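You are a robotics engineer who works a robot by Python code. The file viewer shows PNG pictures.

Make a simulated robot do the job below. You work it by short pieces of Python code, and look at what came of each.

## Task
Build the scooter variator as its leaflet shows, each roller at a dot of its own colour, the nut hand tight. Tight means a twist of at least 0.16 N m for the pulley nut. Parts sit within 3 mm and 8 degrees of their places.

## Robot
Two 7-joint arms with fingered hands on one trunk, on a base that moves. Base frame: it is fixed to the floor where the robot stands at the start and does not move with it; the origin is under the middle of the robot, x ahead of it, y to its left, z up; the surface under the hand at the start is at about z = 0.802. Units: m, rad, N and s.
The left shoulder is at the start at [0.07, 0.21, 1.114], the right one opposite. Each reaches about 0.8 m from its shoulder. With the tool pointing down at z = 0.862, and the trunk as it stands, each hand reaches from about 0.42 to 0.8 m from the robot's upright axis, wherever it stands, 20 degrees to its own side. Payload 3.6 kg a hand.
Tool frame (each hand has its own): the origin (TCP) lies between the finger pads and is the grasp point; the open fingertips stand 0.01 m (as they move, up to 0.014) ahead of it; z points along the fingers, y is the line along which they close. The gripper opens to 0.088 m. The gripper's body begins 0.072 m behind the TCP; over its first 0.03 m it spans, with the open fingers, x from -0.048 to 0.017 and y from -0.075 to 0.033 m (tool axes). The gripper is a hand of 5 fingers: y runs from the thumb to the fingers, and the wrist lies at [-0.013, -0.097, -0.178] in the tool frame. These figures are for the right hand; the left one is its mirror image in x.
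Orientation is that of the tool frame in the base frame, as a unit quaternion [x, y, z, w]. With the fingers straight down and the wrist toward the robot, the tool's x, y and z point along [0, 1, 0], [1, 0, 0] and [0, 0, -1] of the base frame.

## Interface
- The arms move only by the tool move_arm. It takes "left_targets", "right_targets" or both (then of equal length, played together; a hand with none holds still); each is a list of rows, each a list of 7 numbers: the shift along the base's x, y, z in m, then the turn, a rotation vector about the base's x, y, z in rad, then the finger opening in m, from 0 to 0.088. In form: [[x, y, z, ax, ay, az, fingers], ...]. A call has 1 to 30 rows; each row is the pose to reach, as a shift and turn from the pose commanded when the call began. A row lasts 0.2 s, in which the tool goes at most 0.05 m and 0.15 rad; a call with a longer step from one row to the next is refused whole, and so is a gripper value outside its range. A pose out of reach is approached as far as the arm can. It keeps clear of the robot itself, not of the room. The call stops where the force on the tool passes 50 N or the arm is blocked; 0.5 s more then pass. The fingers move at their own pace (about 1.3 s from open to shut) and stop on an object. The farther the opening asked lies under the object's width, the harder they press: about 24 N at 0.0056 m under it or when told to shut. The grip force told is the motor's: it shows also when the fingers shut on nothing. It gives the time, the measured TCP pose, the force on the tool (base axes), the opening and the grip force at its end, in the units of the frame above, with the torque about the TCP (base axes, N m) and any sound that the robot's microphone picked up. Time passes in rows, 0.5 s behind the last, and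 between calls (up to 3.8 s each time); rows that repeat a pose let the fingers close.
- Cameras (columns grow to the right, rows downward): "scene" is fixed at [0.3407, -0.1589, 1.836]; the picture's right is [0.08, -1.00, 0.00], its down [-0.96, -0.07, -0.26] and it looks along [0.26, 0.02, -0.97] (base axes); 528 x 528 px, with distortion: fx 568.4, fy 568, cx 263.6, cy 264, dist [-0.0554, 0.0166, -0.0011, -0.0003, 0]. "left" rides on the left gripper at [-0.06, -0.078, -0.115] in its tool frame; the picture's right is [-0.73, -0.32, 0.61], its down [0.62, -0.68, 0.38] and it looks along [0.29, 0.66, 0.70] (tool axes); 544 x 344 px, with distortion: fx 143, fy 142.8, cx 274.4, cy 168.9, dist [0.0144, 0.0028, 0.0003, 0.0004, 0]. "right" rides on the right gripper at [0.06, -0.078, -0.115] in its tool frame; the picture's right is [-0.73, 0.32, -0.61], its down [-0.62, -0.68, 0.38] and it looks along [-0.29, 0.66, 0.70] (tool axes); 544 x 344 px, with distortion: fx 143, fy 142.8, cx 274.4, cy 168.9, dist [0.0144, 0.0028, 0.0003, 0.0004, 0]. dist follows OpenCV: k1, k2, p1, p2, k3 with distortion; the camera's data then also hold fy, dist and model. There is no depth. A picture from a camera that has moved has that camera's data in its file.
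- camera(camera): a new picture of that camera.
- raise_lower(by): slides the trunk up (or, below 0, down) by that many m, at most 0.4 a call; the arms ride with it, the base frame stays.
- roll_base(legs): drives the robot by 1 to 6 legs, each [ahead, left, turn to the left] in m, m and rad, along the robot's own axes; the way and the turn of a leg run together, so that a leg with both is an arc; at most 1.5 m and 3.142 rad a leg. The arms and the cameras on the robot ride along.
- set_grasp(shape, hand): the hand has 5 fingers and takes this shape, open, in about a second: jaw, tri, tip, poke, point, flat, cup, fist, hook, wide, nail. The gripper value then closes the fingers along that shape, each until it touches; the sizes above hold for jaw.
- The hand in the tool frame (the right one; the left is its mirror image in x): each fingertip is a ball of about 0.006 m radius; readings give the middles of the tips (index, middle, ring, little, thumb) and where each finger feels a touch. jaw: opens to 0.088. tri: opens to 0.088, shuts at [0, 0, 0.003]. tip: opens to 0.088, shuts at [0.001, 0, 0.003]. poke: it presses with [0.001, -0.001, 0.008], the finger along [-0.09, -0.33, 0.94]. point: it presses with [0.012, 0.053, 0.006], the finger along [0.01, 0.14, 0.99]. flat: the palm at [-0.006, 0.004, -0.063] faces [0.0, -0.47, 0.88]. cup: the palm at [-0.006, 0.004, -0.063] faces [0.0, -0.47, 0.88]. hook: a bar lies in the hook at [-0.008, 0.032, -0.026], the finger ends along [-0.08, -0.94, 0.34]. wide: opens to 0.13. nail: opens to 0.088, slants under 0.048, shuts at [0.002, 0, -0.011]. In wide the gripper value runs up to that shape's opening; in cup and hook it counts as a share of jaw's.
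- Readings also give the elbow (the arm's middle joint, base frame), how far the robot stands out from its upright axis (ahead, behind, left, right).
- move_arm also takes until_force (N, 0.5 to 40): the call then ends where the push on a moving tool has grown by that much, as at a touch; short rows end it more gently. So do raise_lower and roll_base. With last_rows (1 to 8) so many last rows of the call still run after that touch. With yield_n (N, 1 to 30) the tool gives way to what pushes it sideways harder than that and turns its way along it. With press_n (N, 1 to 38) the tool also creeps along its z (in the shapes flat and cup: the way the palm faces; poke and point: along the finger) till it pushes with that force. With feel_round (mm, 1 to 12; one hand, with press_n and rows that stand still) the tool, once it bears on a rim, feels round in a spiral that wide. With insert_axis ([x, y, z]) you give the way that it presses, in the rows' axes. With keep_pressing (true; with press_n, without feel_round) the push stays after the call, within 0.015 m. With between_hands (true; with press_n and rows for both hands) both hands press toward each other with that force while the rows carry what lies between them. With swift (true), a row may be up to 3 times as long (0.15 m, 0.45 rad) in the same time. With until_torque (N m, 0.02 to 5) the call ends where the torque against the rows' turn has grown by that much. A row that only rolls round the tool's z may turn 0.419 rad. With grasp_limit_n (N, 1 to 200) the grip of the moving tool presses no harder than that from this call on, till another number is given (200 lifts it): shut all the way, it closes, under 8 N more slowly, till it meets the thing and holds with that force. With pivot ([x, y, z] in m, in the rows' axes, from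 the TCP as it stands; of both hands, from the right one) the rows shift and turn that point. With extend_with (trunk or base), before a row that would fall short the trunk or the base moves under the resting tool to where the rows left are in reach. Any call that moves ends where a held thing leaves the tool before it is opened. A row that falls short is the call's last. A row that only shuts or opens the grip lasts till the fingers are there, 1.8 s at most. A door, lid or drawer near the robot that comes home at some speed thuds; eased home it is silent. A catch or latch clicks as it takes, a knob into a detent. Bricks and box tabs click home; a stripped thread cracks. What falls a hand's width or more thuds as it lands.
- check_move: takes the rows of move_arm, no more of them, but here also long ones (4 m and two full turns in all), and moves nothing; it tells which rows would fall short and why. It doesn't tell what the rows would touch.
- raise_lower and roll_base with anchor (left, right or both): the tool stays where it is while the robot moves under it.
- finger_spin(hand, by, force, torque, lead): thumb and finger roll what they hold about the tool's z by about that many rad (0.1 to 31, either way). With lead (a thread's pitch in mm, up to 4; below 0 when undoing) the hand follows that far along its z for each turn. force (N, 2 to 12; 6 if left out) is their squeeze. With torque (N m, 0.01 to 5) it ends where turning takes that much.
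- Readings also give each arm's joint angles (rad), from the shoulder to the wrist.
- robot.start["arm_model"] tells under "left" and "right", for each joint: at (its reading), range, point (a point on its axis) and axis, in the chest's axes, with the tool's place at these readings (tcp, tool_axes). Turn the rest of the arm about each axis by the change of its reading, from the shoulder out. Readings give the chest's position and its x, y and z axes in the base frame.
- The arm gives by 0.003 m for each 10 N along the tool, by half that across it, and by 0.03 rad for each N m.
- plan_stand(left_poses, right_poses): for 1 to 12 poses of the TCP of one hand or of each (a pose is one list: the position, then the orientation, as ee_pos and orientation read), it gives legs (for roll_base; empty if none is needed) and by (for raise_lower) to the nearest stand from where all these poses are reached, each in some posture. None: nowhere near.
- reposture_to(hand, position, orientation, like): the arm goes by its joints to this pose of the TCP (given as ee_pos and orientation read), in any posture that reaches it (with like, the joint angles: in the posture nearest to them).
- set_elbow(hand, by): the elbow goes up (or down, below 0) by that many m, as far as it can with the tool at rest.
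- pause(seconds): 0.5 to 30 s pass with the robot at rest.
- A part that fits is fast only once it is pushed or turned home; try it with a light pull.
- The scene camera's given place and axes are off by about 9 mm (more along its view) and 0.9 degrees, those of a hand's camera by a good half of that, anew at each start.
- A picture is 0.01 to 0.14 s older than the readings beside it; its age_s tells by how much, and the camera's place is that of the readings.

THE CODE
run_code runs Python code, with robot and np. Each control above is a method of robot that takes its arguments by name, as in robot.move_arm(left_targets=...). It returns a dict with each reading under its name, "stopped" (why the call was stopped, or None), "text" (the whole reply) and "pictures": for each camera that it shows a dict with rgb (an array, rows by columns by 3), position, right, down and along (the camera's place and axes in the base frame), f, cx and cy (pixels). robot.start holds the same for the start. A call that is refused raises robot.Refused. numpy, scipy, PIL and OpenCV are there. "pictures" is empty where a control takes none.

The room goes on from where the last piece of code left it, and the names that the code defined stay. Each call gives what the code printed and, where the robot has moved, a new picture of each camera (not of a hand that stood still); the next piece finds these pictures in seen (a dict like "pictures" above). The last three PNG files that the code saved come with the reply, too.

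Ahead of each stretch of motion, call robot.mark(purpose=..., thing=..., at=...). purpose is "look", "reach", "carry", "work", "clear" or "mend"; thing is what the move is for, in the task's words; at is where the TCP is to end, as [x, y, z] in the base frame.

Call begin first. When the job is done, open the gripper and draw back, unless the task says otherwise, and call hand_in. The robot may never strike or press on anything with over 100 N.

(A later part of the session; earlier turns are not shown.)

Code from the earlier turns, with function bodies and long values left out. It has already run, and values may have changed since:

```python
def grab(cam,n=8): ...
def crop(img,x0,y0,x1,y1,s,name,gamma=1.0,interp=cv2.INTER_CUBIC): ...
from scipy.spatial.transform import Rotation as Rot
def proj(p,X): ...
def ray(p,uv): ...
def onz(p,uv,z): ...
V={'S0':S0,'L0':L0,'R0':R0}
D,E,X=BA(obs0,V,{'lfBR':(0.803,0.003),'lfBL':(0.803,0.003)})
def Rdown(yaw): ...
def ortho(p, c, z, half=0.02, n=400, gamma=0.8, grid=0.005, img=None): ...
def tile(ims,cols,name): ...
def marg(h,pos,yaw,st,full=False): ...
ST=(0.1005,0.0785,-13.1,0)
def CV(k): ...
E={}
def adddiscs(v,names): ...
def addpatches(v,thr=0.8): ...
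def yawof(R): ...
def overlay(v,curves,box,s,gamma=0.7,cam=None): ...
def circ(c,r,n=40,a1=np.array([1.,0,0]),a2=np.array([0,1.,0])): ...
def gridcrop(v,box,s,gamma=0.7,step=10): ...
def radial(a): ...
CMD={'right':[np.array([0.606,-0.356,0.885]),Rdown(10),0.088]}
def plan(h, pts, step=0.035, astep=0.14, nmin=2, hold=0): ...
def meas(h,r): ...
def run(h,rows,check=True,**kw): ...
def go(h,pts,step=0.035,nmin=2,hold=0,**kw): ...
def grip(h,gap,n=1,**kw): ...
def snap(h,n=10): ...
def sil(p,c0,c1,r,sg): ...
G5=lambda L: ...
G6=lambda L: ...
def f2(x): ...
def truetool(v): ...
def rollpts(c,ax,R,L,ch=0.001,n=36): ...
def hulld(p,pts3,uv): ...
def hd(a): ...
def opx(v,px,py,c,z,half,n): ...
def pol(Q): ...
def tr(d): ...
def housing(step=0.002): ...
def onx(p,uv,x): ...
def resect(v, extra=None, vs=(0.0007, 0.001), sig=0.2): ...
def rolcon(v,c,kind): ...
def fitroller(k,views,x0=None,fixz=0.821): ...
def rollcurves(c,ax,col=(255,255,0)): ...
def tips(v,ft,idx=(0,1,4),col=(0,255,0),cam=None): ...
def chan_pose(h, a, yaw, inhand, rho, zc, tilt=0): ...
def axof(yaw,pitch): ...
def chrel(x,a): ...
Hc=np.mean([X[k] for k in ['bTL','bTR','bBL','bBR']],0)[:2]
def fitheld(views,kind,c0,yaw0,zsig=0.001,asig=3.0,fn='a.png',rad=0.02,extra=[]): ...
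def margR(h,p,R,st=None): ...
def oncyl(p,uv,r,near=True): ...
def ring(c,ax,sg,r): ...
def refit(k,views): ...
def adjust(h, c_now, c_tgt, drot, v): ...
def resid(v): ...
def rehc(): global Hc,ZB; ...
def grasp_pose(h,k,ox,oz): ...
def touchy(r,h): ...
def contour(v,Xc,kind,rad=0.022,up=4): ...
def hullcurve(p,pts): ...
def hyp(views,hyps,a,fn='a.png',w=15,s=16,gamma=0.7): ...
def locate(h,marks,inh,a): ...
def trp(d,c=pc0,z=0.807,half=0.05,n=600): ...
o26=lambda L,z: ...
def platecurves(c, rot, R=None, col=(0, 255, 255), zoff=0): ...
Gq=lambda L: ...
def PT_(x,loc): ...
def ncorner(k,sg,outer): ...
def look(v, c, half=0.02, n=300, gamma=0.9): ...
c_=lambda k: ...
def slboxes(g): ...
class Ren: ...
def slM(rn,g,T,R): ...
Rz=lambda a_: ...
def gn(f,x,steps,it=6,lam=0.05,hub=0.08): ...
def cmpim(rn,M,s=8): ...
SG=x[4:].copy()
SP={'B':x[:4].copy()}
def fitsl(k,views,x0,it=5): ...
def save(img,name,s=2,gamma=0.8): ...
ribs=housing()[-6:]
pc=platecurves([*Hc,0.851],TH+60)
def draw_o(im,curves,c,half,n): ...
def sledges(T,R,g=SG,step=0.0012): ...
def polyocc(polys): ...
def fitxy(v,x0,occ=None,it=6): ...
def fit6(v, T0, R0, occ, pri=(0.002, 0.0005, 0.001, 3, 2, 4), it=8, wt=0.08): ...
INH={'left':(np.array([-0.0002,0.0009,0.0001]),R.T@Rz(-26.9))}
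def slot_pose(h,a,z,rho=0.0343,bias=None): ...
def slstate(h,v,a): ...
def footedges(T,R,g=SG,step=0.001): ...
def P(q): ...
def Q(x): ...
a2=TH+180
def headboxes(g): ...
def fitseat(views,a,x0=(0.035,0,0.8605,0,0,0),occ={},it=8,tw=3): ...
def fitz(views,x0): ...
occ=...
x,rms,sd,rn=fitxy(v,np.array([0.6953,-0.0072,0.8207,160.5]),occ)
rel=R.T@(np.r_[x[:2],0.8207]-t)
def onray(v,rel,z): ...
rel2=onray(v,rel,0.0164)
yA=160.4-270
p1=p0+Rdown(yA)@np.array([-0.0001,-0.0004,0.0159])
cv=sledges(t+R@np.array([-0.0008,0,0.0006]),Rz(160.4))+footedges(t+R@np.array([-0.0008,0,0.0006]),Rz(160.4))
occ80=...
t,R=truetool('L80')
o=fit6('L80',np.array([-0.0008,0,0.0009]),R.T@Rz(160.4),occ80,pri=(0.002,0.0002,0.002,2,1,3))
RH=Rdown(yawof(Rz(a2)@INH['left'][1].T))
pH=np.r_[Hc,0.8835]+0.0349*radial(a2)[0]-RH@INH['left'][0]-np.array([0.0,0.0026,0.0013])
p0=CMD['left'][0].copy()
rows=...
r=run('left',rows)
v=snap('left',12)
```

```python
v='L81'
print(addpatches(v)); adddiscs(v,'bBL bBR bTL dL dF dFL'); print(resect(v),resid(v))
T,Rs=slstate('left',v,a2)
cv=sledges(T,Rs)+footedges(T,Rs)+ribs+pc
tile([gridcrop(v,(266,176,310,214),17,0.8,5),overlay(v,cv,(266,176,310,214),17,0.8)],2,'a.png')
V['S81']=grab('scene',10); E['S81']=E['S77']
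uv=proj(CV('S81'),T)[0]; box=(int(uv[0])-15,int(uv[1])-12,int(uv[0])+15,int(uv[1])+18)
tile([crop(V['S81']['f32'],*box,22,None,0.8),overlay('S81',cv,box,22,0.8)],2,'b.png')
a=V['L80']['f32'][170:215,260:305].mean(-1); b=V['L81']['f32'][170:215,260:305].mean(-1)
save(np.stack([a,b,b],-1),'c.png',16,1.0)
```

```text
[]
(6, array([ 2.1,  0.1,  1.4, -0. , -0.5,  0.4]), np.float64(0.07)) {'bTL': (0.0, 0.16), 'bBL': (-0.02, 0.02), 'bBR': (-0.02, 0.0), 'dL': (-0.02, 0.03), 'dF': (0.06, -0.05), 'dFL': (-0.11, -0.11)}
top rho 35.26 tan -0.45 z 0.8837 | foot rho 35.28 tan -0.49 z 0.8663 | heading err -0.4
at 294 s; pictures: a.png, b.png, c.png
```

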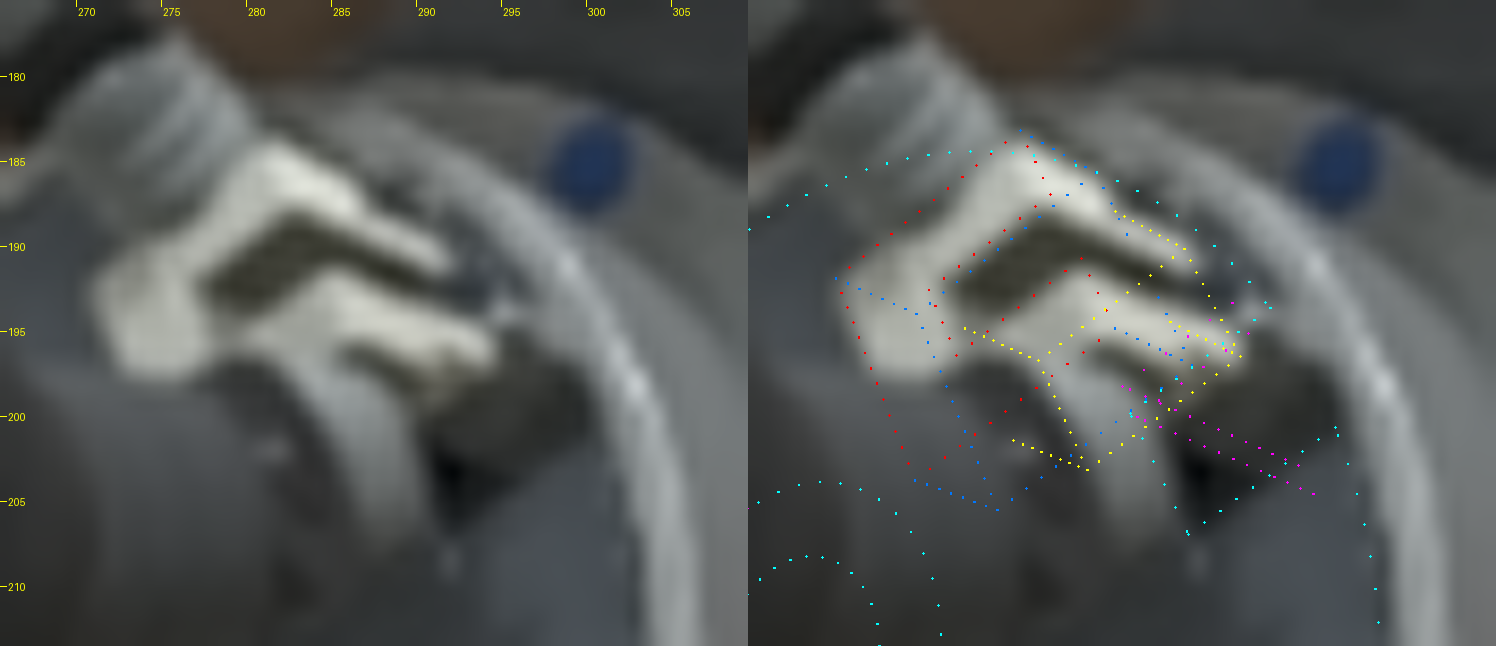

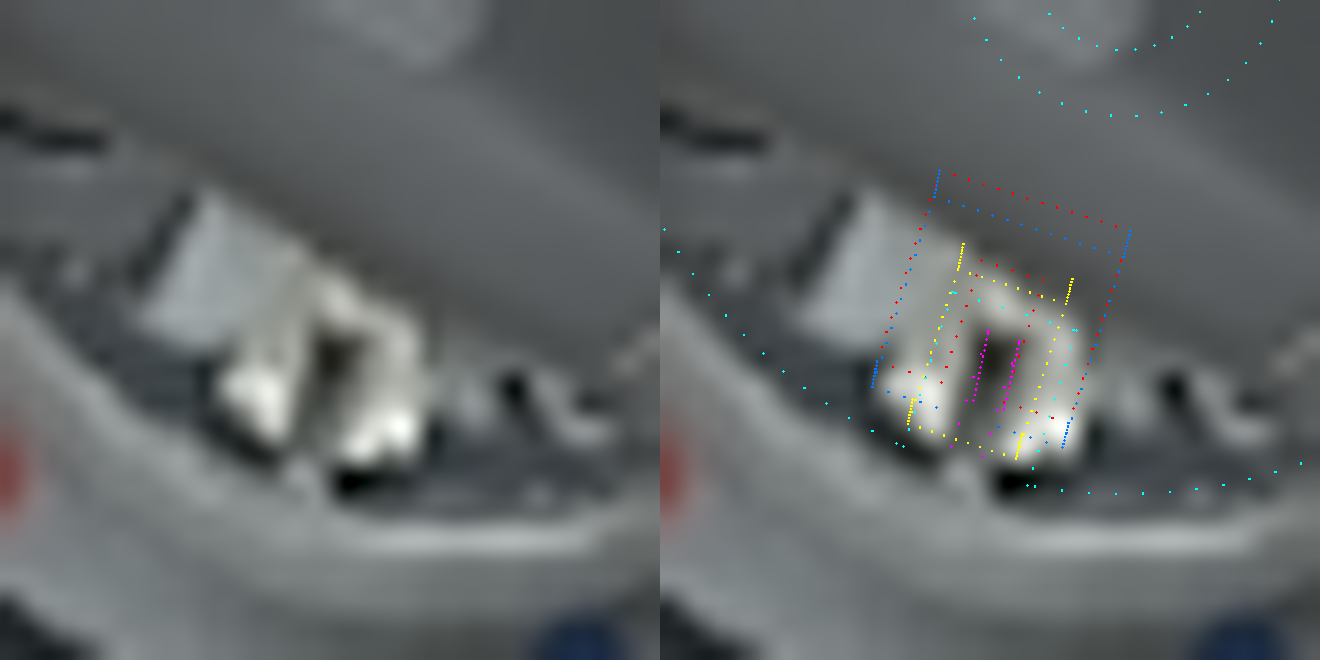

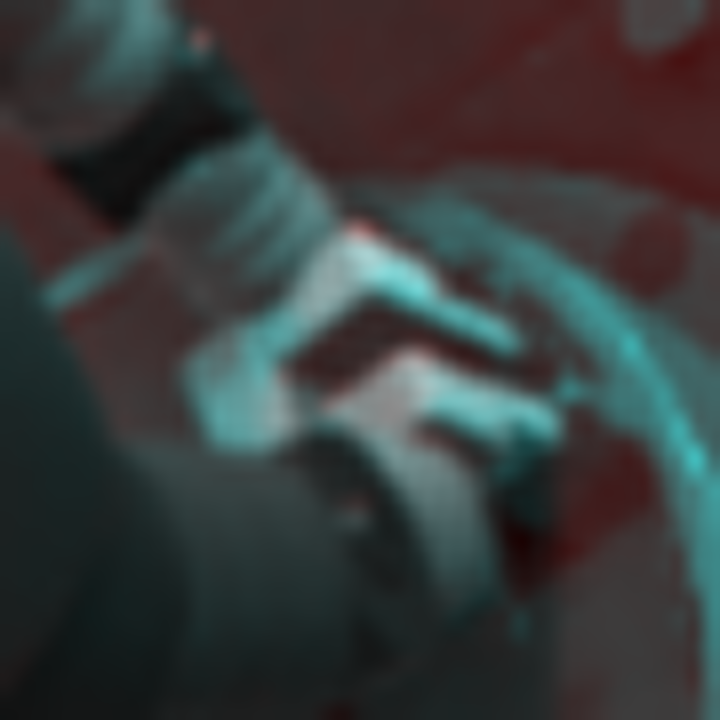

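```python
print(box)
bx,by=box[0]-0.5,box[1]-0.5
occS=polyocc([[(bx+q[0]/22,by+q[1]/22) for q in [(0,0),(660,0),(660,400),(440,330),(330,270),(290,250),(260,330),(215,365),(100,365),(0,300)]]])
occ81=polyocc([[(255,197),(277,197.4),(279,196.6),(282,196.8),(285.5,197.3),(289,199.5),(291,203),(291,225),(255,225)],[(255,160),(274,172),(280.3,182.5),(277.5,187),(274,189.3),(268,191),(255,197)]])
def fitheld(h,v,others,occ,it=8,pri=(0.002,0.0006,0.002,2,2,3),wt=0.08):
    t,R=truetool(v); T0,R0=INH[h]
    def pose(x): return t+R@(T0+x[:3]),R@Rot.from_rotvec(np.radians(x[3:])).as_matrix()@R0
    rens=[Ren(q,t+R@(T0+R0@[0,0,-0.008]),occ=occ.get(q)) for q in [v]+others]
    def f(x,st):
        o=[x/np.array(pri)*wt*1.7]
        for rn in rens:
            M=slM(rn,SG,*pose(x))
            if st: rn.setup(M)
            o.append(rn.res(M))
        return np.concatenate(o)
    x,rms,sd=gn(f,np.zeros(6),[3e-4]*3+[1.5]*3,it=it); print((x*[1e3,1e3,1e3,1,1,1]).round(2),round(rms,3),(sd*[1e3,1e3,1e3,1,1,1]).round(2))
    return (T0+x[:3],Rot.from_rotvec(np.radians(x[3:])).as_matrix()@R0),[im for rn in rens for im in cmpim(rn,slM(rn,SG,*pose(x)),11)]
old=INH['left']
new,ims=fitheld('left','L81',['S81'],{'L81':occ81,'S81':occS}); tile(ims,4,'a.png')
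INH['left']=new; slstate('left','L81',a2); print(new[0])
INH['left']=old
new2,ims=fitheld('left','L81',[],{'L81':occ81},pri=(0.002,0.0003,0.002,2,2,3)); INH['left']=new2; slstate('left','L81',a2); print(new2[0])
```

```text
(277, 272, 307, 302)
[ 1.35  0.95  2.13  0.86 -2.62  0.26] 0.088 [0.1  0.12 0.17 0.47 0.62 0.48]
top rho 33.91 tan 0.51 z 0.8816 | foot rho 34.72 tan 0.20 z 0.8642 | heading err -0.6
[0.0007 0.001  0.0032]
[ 0.94  0.06  0.83  2.33 -3.65 -0.32] 0.069 [0.13 0.19 0.28 0.55 0.54 0.39]
top rho 34.31 tan -0.39 z 0.8829 | foot rho 35.44 tan -1.14 z 0.8655 | heading err 0.0
[0.0003 0.0001 0.0019]
at 294 s; pictures: a.png
```

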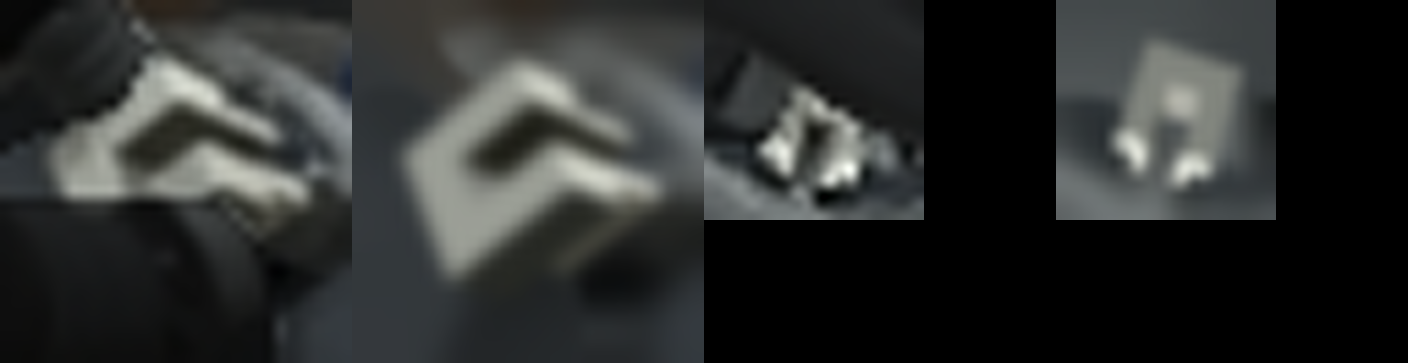

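```python
INH['left']=(np.array([0.0004,0.0004,0.0021]),Rot.from_rotvec(np.radians([1.2,-2.5,0])).as_matrix()@old[1])
slstate('left','L81',a2)
er,et=radial(a2)
p1=CMD['left'][0]-0.0002*et+[0,0,-0.003]
r=go('left',[(p1,CMD['left'][1],0.0)],step=0.004,until_force=2.5)
v=snap('left',12); print(v)
adddiscs(v,'bBL bBR bTL dL dF dFL'); print(resect(v))
T,Rs=slstate('left',v,a2)
cv=sledges(T,Rs)+footedges(T,Rs)+ribs+pc
tile([gridcrop(v,(266,176,310,214),17,0.8,5),overlay(v,cv,(266,176,310,214),17,0.8)],2,'a.png')
V['S82']=grab('scene',10); E['S82']=E['S77']
box=(277,272,307,302)
tile([crop(V['S82']['f32'],*box,22,None,0.8),overlay('S82',cv,box,22,0.8)],2,'b.png')
```

```text
top rho 34.25 tan -0.06 z 0.8827 | foot rho 35.03 tan -0.46 z 0.8653 | heading err -0.3
t 297.8 stop None | ee [ 0.5669 -0.1904  0.8803] cam [ 0.5669 -0.1904  0.8803] cmd [ 0.5669 -0.192   0.8803] yaw -103.1 z [ 0.002 -0.002] F [0.2, -0.1, -0.3] T [0.0, 0.0, 0.02] gap 0.0108 grip 7.2
   > left_touch: [[-0.0017, 0.0079, 0.0033], -, -, -, [-0.0008, -0.0077, 0.0029]]
   > left joints allow a turn about the tool's z of: [0.524, -2.094]
L82
(6, array([ 0.8,  1.1,  0.1,  0.5, -0.5, -0.2]), np.float64(0.09))
top rho 33.66 tan -0.20 z 0.8796 | foot rho 34.46 tan -0.62 z 0.8622 | heading err -0.3
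at 313 s; pictures: scene, left, a.png, b.png
```

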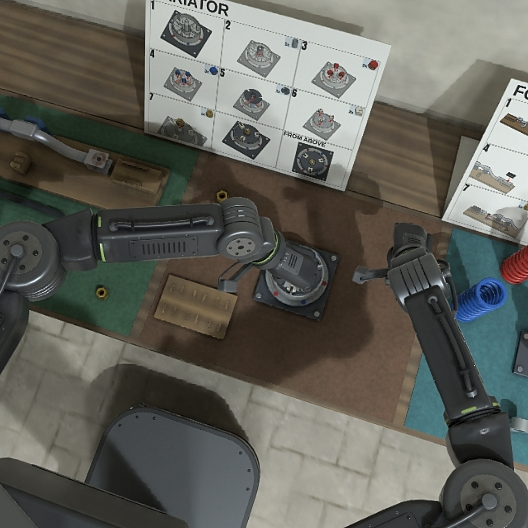

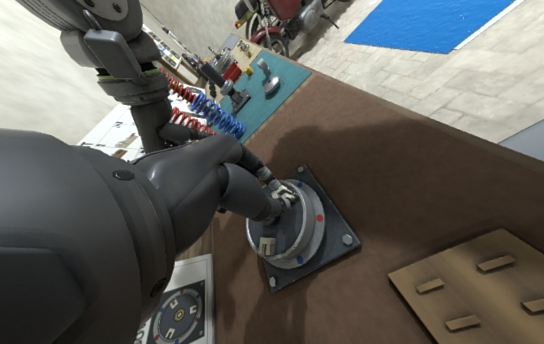

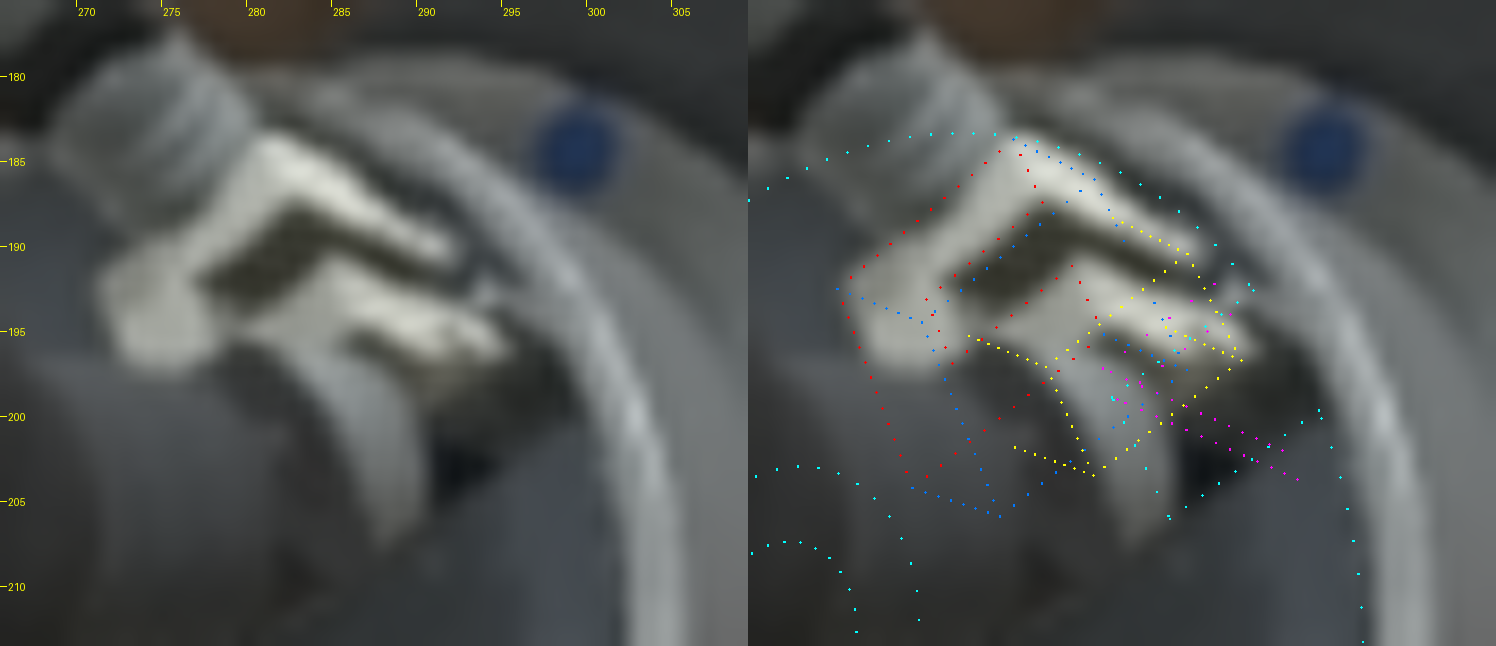

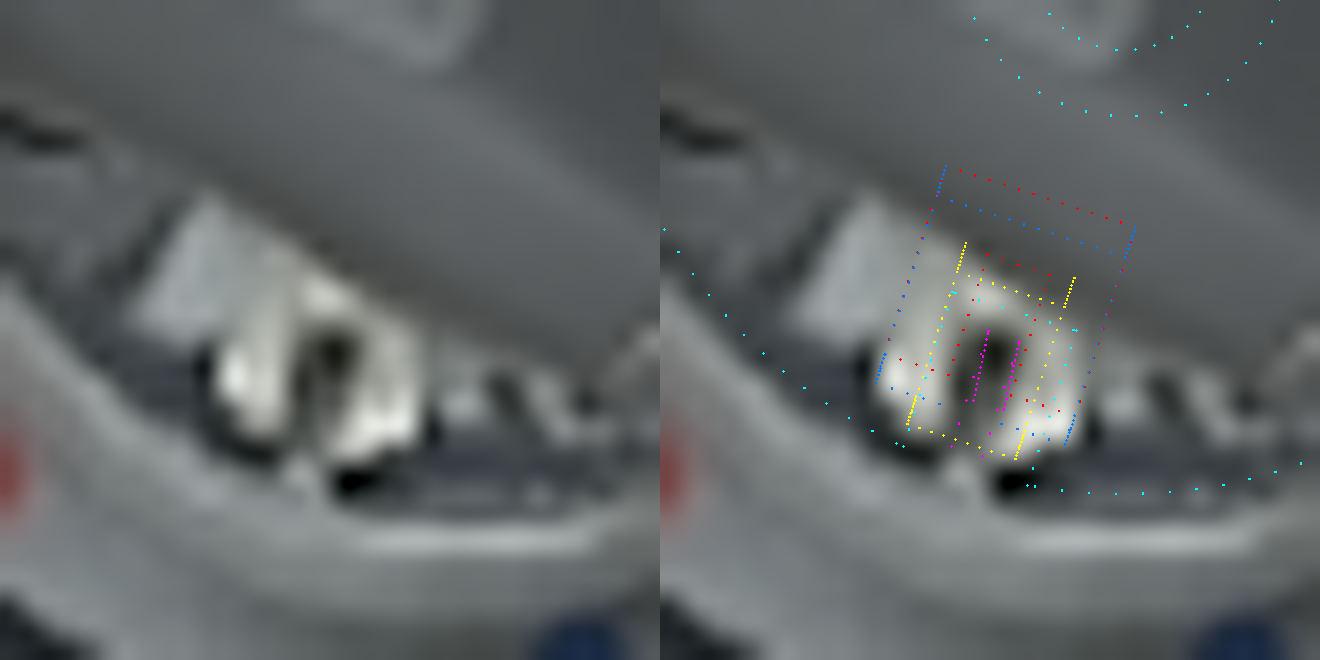

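```python
occ82=polyocc([[(255,196.6),(277,197),(279,196.0),(282,196.3),(285.5,196.8),(289,199),(291,203),(291,225),(255,225)],[(255,160),(274,172),(280.3,182),(277.5,186.5),(274,189),(268,191),(255,197)]])
keep=INH['left']
INH['left']=old
new,ims=fitheld('left','L82',['S82'],{'L82':occ82,'S82':occS}); INH['left']=new; slstate('left','L82',a2); print(new[0])
INH['left']=old
new2,ims2=fitheld('left','L82',[],{'L82':occ82},pri=(0.002,0.0003,0.002,2,2,3)); INH['left']=new2; slstate('left','L82',a2); print(new2[0])
tile(ims+ims2,6,'a.png')
```

```text
[ 0.27 -0.04  0.62  2.65 -3.6  -1.75] 0.106 [0.13 0.17 0.24 0.52 0.82 0.58]
top rho 34.40 tan -0.64 z 0.8799 | foot rho 35.54 tan -1.47 z 0.8626 | heading err 1.6
[-0.0003 -0.      0.0017]
[ 0.48  0.26  1.06  2.53 -3.86 -1.76] 0.079 [0.16 0.23 0.33 0.64 0.65 0.48]
top rho 34.18 tan -0.34 z 0.8795 | foot rho 35.40 tan -1.14 z 0.8622 | heading err 1.6
[-0.0001  0.0003  0.0022]
at 313 s; pictures: none, as the robot has not moved
```

```python
INH['left']=(np.array([-0.0001,0.0004,0.002]),Rot.from_rotvec(np.radians([1.5,-2.8,-0.8])).as_matrix()@old[1])
d=0.0003*et+0.0001*er
zs=[-0.001,-0.0022,-0.004,-0.0065,-0.009,-0.0105,-0.012,-0.0138,-0.0158,-0.0175,-0.0186]
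rows=[[d[0],d[1],z,0,0,0,0.0] for z in zs]
pS=CMD['left'][0].copy()
r=run('left',rows,until_force=2.5)
v=snap('left',12); vR=snap('right',8); print(v,vR)
adddiscs(v,'bBL bBR bTL dL dF dFL'); print(resect(v))
T,Rs=slstate('left',v,a2)
cv=sledges(T,Rs)+footedges(T,Rs)+ribs+pc
tile([gridcrop(v,(262,172,310,214),15,0.8,5),overlay(v,cv,(262,172,310,214),15,0.8)],2,'a.png')
V['S83']=grab('scene',10); E['S83']=E['S77']
tile([crop(V['S83']['f32'],*box,22,None,0.8),gridcrop(vR,(0,85,140,235),5,0.7,10)],2,'b.png')
```

```text
t 318.0 stop None | ee [ 0.5667 -0.1915  0.8611] cam [ 0.5667 -0.1915  0.8611] cmd [ 0.5667 -0.1923  0.8617] yaw -103.1 z [ 0.002 -0.002] F [0.8, -0.7, 0.2] T [0.01, -0.04, 0.03] gap 0.0102 grip 7.0
   > left_touch: [[-0.0005, 0.0077, 0.004], -, -, -, [-0.0017, -0.0089, 0.0028]]
   > left joints allow a turn about the tool's z of: [0.524, -0.349]
L83 R84
(6, array([ 1.1,  1.5, -0.3,  0.5, -0.2,  0.8]), np.float64(0.11))
top rho 34.43 tan -0.39 z 0.8611 | foot rho 35.31 tan -0.87 z 0.8437 | heading err 0.5
at 338 s; pictures: scene, left, a.png, b.png
```

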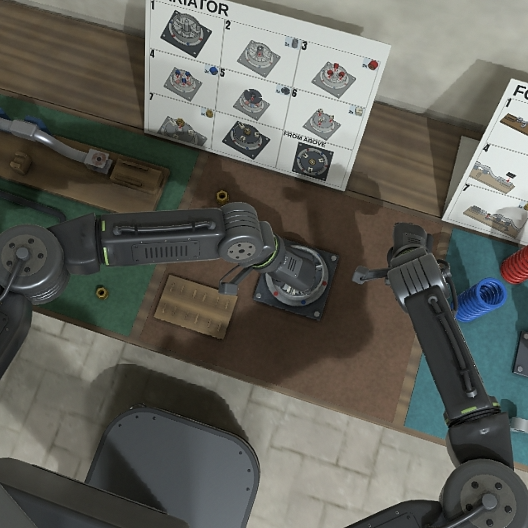

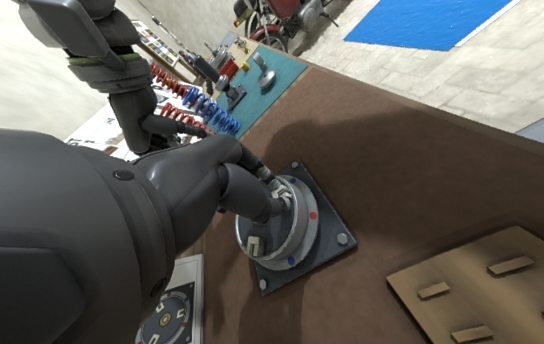

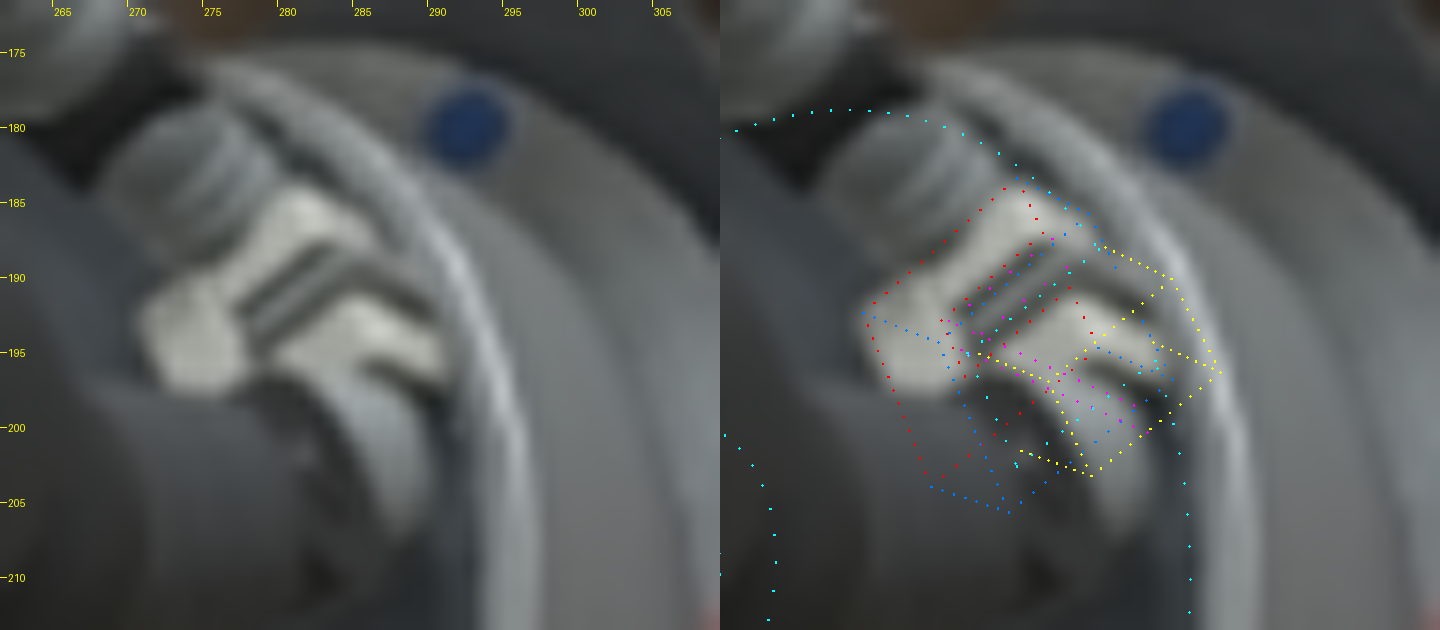

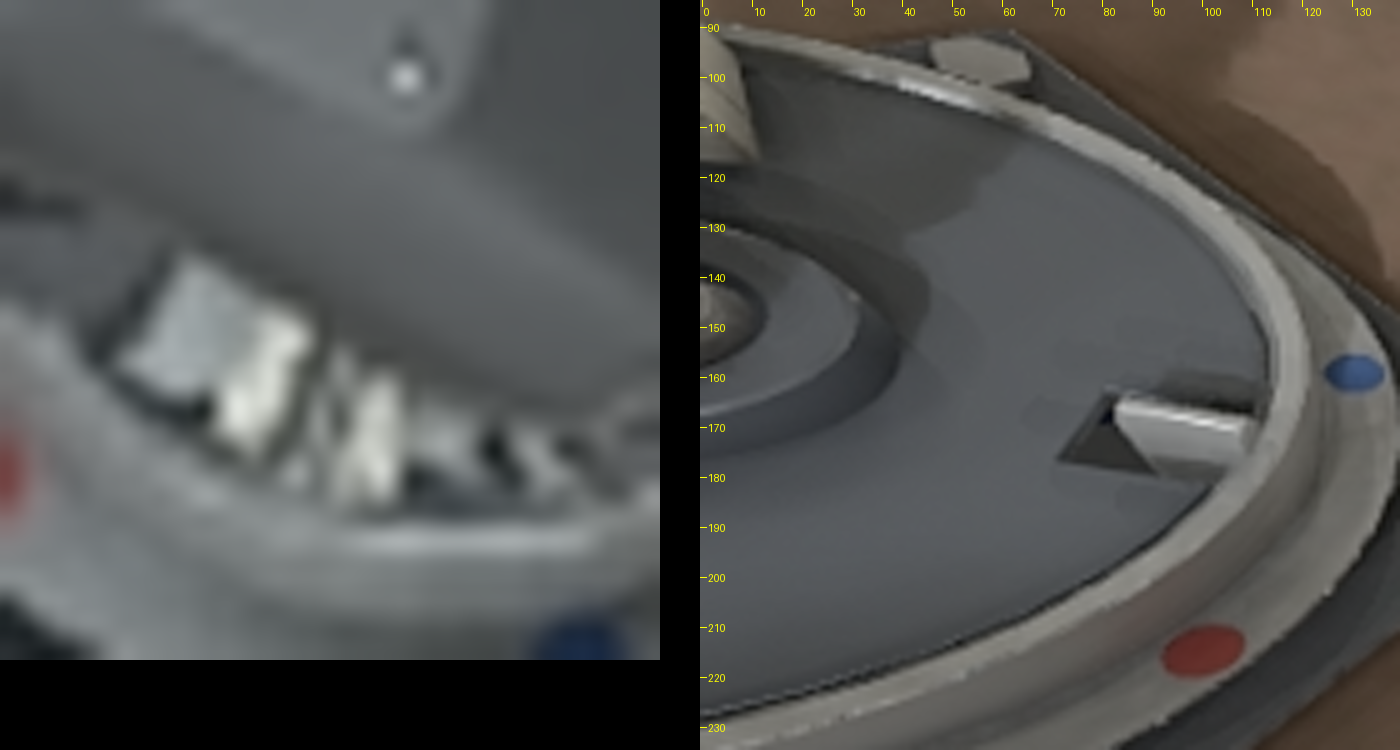

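```python
N0=np.array([0.7468,-0.0423,0.811])
vs=['L67','L68','L69','L71','L75','L77','S77']
ims=[look(q,N0,0.02,300) for q in vs[:-1]]+[ortho(CV('S77'),N0,0.815,0.02,300,grid=0)]
tile(ims,4,'a.png')
LF=np.array([X[k] for k in X if k.startswith('lf')]); c=LF.mean(0); n_=np.linalg.svd(LF-c)[2][2]; n_*=np.sign(-n_[0]); print(c,n_)
def lfdist(p): return (np.array(p)-c)@n_
for yaw in (-25,-45,-60,-85):
    R=Rdown(yaw); t=np.array([0.7468,-0.0423,0.815])
    pts=np.array([[x_,y_,z_] for x_ in (-0.02,0.048) for y_ in (-0.057,0.055) for z_ in (-0.109,-0.02)])
    print(yaw,round(min(lfdist(t+R@q) for q in pts),3),round(lfdist(t+R@[0,0.03,0.008]),3),marg('left',t,yaw,ST))
```

```text
[ 0.8898 -0.1209  0.9286] [-0.8466  0.1872  0.4983]
-25 0.034 0.05 0.6227910370771452
-45 0.027 0.053 0.5900876719930448
-60 0.026 0.058 0.44844368153264313
-85 0.035 0.067 0.10173286596521058
at 338 s; pictures: a.png
```

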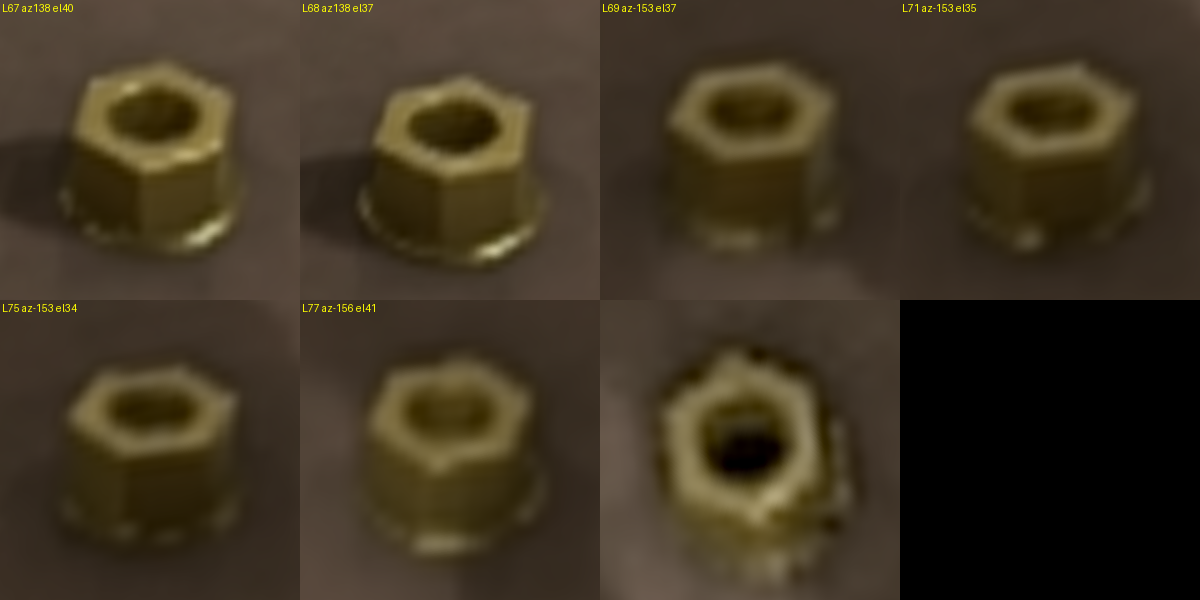

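```python
def nutedges(T,R=np.eye(3),rot=0,af=0.019,Hn=0.014,rf=0.012,rh=0.0062):
    rc=af/2/np.cos(np.pi/6); C=[rc*hd(rot+60*k) for k in range(7)]; P=[]
    for k in range(6): P+=[C[k]+(C[k+1]-C[k])*t for t in np.linspace(0,1,8)[:-1]]
    P=np.r_[P,circ([0,0,0],rh,24)]
    Q=np.r_[circ([0,0,-Hn],rf,48),[C[k]+[0,0,-z] for k in range(6) for z in np.linspace(0,Hn-0.002,7)]]
    return [(P@R.T+T,(255,0,0)),(Q@R.T+T,(0,160,255))]
ims=[]
for q in ['L67','L68','L69','L75','L77','S77']:
    ims.append(draw_o(ortho(CV(q),N0,0.817,0.016,320,grid=0),nutedges(np.array([0.7468,-0.0423,0.817]),rot=8)[:1],N0,0.016,320))
for q in ['L67','L68','L69','L75','L77','S77']:
    uv=proj(CV(q),N0)[0]; hb=16 if q[0]=='L' else 10; bx_=(int(uv[0])-hb,int(uv[1])-hb,int(uv[0])+hb,int(uv[1])+hb)
    ims.append(overlay(q,nutedges(np.array([0.7468,-0.0423,0.817]),rot=8),bx_,160//hb,0.7))
tile(ims[:3]+ims[6:9]+ims[3:6]+ims[9:],3,'a.png')
```

```text
at 338 s; pictures: a.png
```

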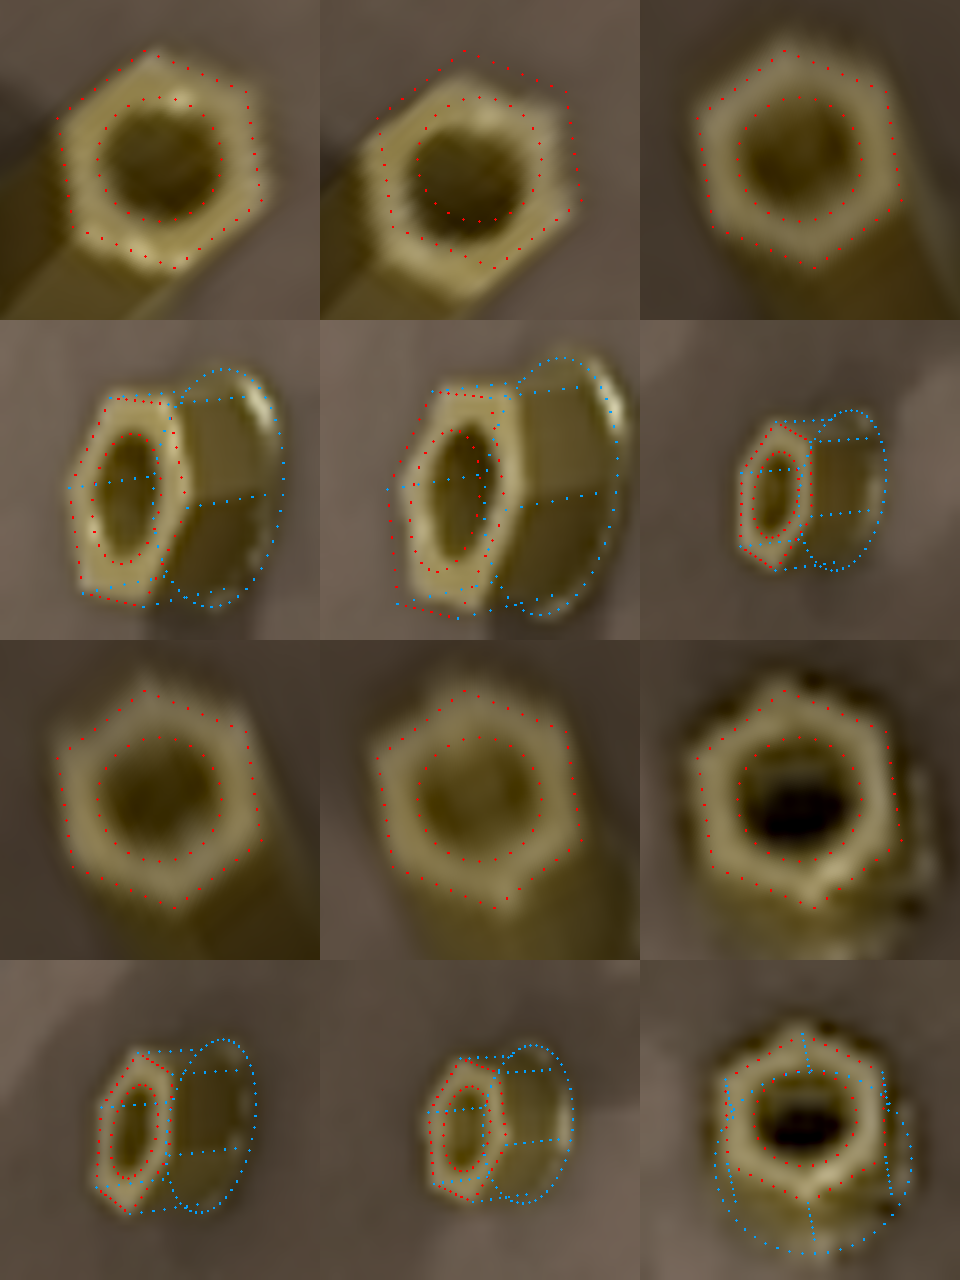

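```python
NP=np.array([0.7472,-0.0420,0.817]); yN=-22
p0=CMD['left'][0].copy()
robot.mark(purpose='clear',thing='slider',at=[float(q) for q in p0+[0,0,0.03]])
r=grip('left',0.022)
print(r['left_fingertips'])
pN=np.r_[NP[:2],0.8155]-Rdown(yN)@np.array([-0.0005,0,0])-np.array([0.0003,0.0026,0.0005])
rows=plan('left',[(p0+[0,0,0.018],CMD['left'][1],0.024),(p0+[0.015,0.03,0.04],-96,0.028),(np.array([0.68,-0.085,0.895]),-50,0.032),(pN+[-0.006,-0.002,0.04],yN-3,0.034),(pN+[0,0,0.02],yN,0.034)],step=0.03)
print(len(rows))
robot.mark(purpose='reach',thing='pulley nut',at=[float(q) for q in pN])
r=run('left',rows)
v=snap('left',12); print(v)
V['S85']=grab('scene',10); E['S85']=E['S77']
save(V[v]['rgb'],'a.png',2)
x,(T,Rs),ims=fitseat(['S85'],a2,x0=(0.0345,0,0.861,0,0,0),tw=0.05,it=1)
box=(262,236,332,306)
tile([crop(V['S85']['f32'],*box,10,None,0.8),overlay('S85',ribs+pc,box,10,0.8)],2,'b.png')
```

```text
t 340.1 stop None | ee [ 0.5666 -0.1917  0.8611] cam [ 0.5666 -0.1917  0.8611] cmd [ 0.5667 -0.1923  0.8617] yaw -103.1 z [ 0.002 -0.002] F [-0.4, 0.1, 0.8] T [-0.02, -0.04, 0.0] gap 0.0212 grip 0.1
   > left_mean force: [-0.16, -0.1, -0.08]
   > left joints allow a turn about the tool's z of: [0.524, -0.349]
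[[0.0004, 0.0167, 0.0038], [0.0072, -0.0039, -0.0402], [0.021, -0.0059, -0.0502], [0.0305, -0.0065, -0.0527], [-0.0002, -0.0163, 0.0023]]
14
t 344.2 stop None | ee [ 0.7463 -0.0439  0.8354] cam [ 0.7463 -0.0439  0.8354] cmd [ 0.7471 -0.0441  0.835 ] yaw -21.9 z [0.002 0.001] F [0.0, 0.2, -0.7] T [0.01, 0.0, 0.02] gap 0.0331 grip 0.0
   > left joints allow a turn about the tool's z of: [1.222, -1.222]
L85
[34.54    0.0458  0.8617  0.0154  0.0007 -1.0171] 0.117
at 359 s; pictures: scene, left, a.png, b.png
```

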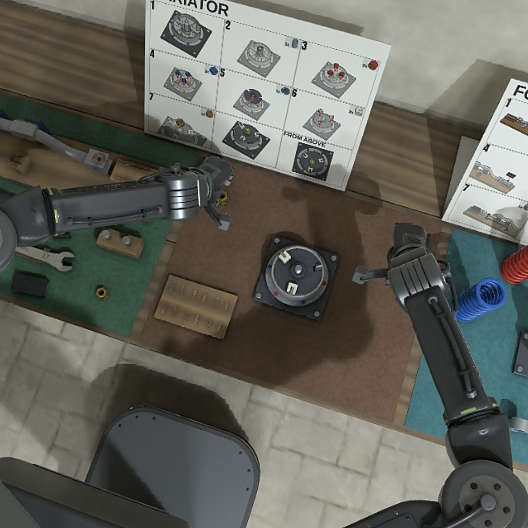

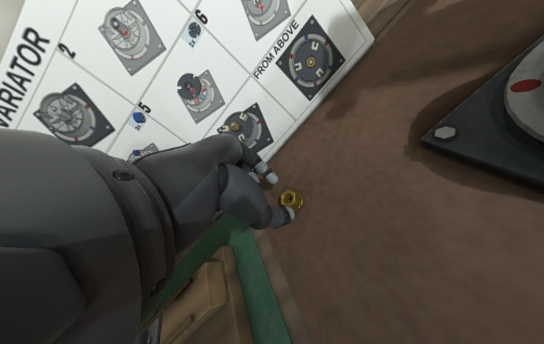

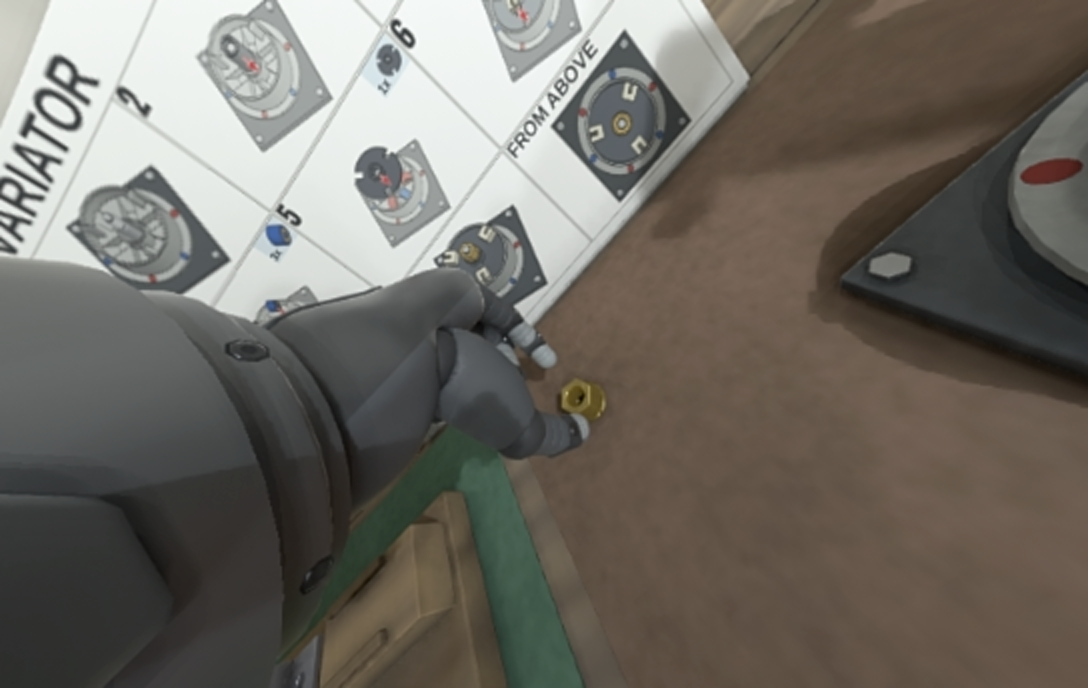

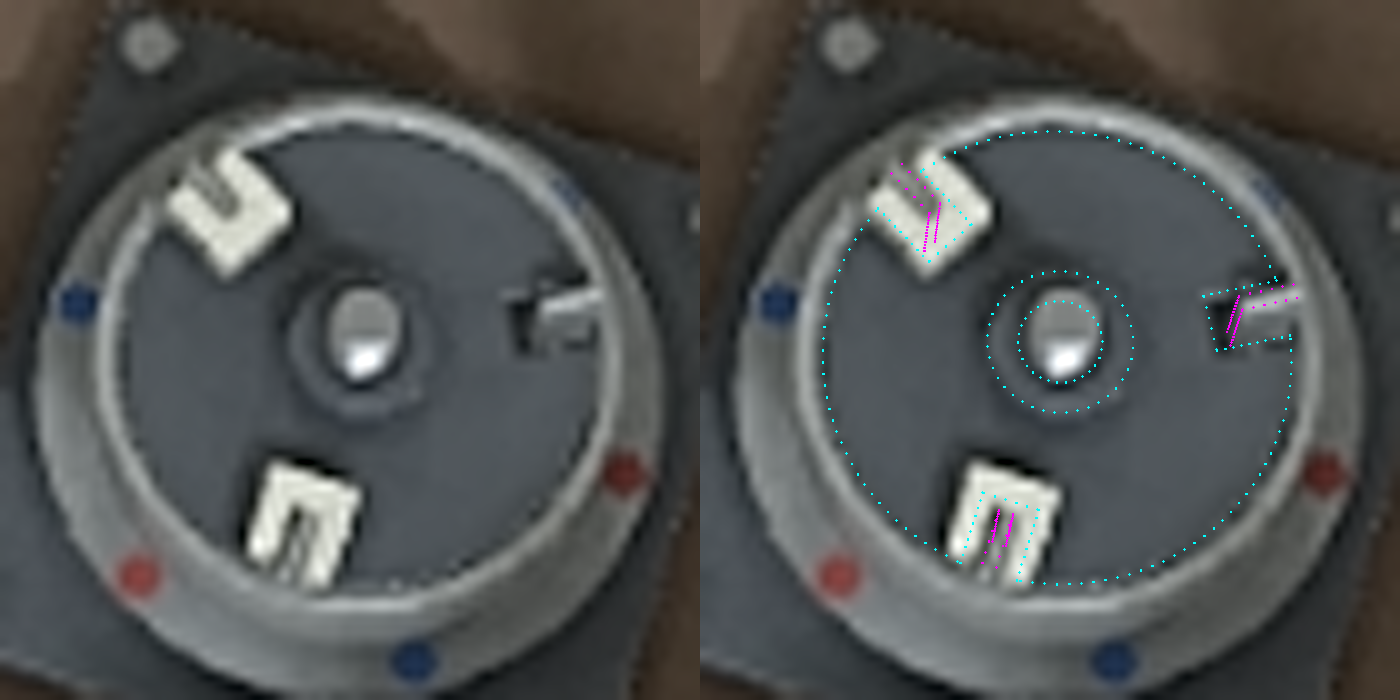

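```python
bl=onz(CV('S85'),np.array([[442.3,219.8]]),0.803)[0] if True else None
print(bl, onz(CV('L69'),np.array([[295.8,79.8]]),0.803))
def tri2(obs):
    A=np.zeros((3,3)); b=np.zeros(3)
    for q,uv in obs:
        p=CV(q); d=ray(p,np.array([uv],float))[0]; d/=np.linalg.norm(d); M=np.eye(3)-np.outer(d,d); A+=M; b+=M@p['position']
    return np.linalg.solve(A,b)
tl=tri2([('S85',(510.3,78.8)),('R66',(442.3,75)),('L65',(130,114))]); print(tl)
C=SP['C']; yC=C[3]-270; R=Rdown(yC); t=np.r_[C[:2],0.8207]
edge=np.array([bl+(tl-bl)*s_ for s_ in np.linspace(0,1,60)])
for q in edge[:26:3]: print((R.T@(q-t)).round(3))
print(fitz(['R66','R74','R84','L69','L77'],SP['C']))
```

```text
[ 0.7414 -0.4723  0.803 ] [[ 0.7414 -0.466   0.803 ]]
[ 0.8835 -0.5017  1.0633]
[0.036 0.091 0.018]
[0.042 0.095 0.004]
[ 0.048  0.099 -0.009]
[ 0.054  0.104 -0.022]
[ 0.061  0.108 -0.035]
[ 0.067  0.112 -0.048]
[ 0.073  0.116 -0.062]
[ 0.079  0.12  -0.075]
[ 0.085  0.124 -0.088]
(array([  0.6736,  -0.4007, 201.2417]), np.float64(0.061609457601945944), array([0.    , 0.    , 0.2465]))
at 359 s; pictures: none, as the robot has not moved
```

```python
yC=201.5-270
pC=np.array([0.6737,-0.4008,0.8210])-Rdown(yC)@np.array([0.0008,0,0])-np.array([0.0007,0.0011,0.0])
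rows=plan('right',[(pC+[-0.008,0.008,0.04],yC+10,0.036),(pC+[0,0,0.016],yC,0.028)],step=0.025)
robot.mark(purpose='reach',thing='slider',at=[float(q) for q in pC])
r=run('right',rows)
v=snap('right',12); print(v,r['right_fingertips'])
t,R=truetool(v); print(t)
cv=sledges(np.array([0.6737,-0.4008,0.8207]),Rz(201.5))+tips(v,r['right_fingertips'],(0,4))
tile([gridcrop(v,(236,176,286,226),14,0.8,5),overlay(v,cv,(236,176,286,226),14,0.8)],2,'a.png')
```

```text
t 362.2 stop None | ee [ 0.6738 -0.4023  0.8377] cam [ 0.6738 -0.4023  0.8377] cmd [ 0.6723 -0.4022  0.837 ] yaw -68.6 z [0.001 0.004] F [0.0, -0.1, -0.6] T [0.02, -0.02, 0.04] gap 0.0258 grip 0.0
   > right joints allow a turn about the tool's z of: [0.524, -1.047]
R86 [[0.0013, 0.0154, 0.0021], [-0.0065, -0.0028, -0.041], [-0.0207, -0.007, -0.0473], [-0.0321, -0.007, -0.0531], [0.0001, -0.0164, 0.0015]]
[ 0.6717 -0.4006  0.8389]
at 362 s; pictures: scene, right, a.png
```

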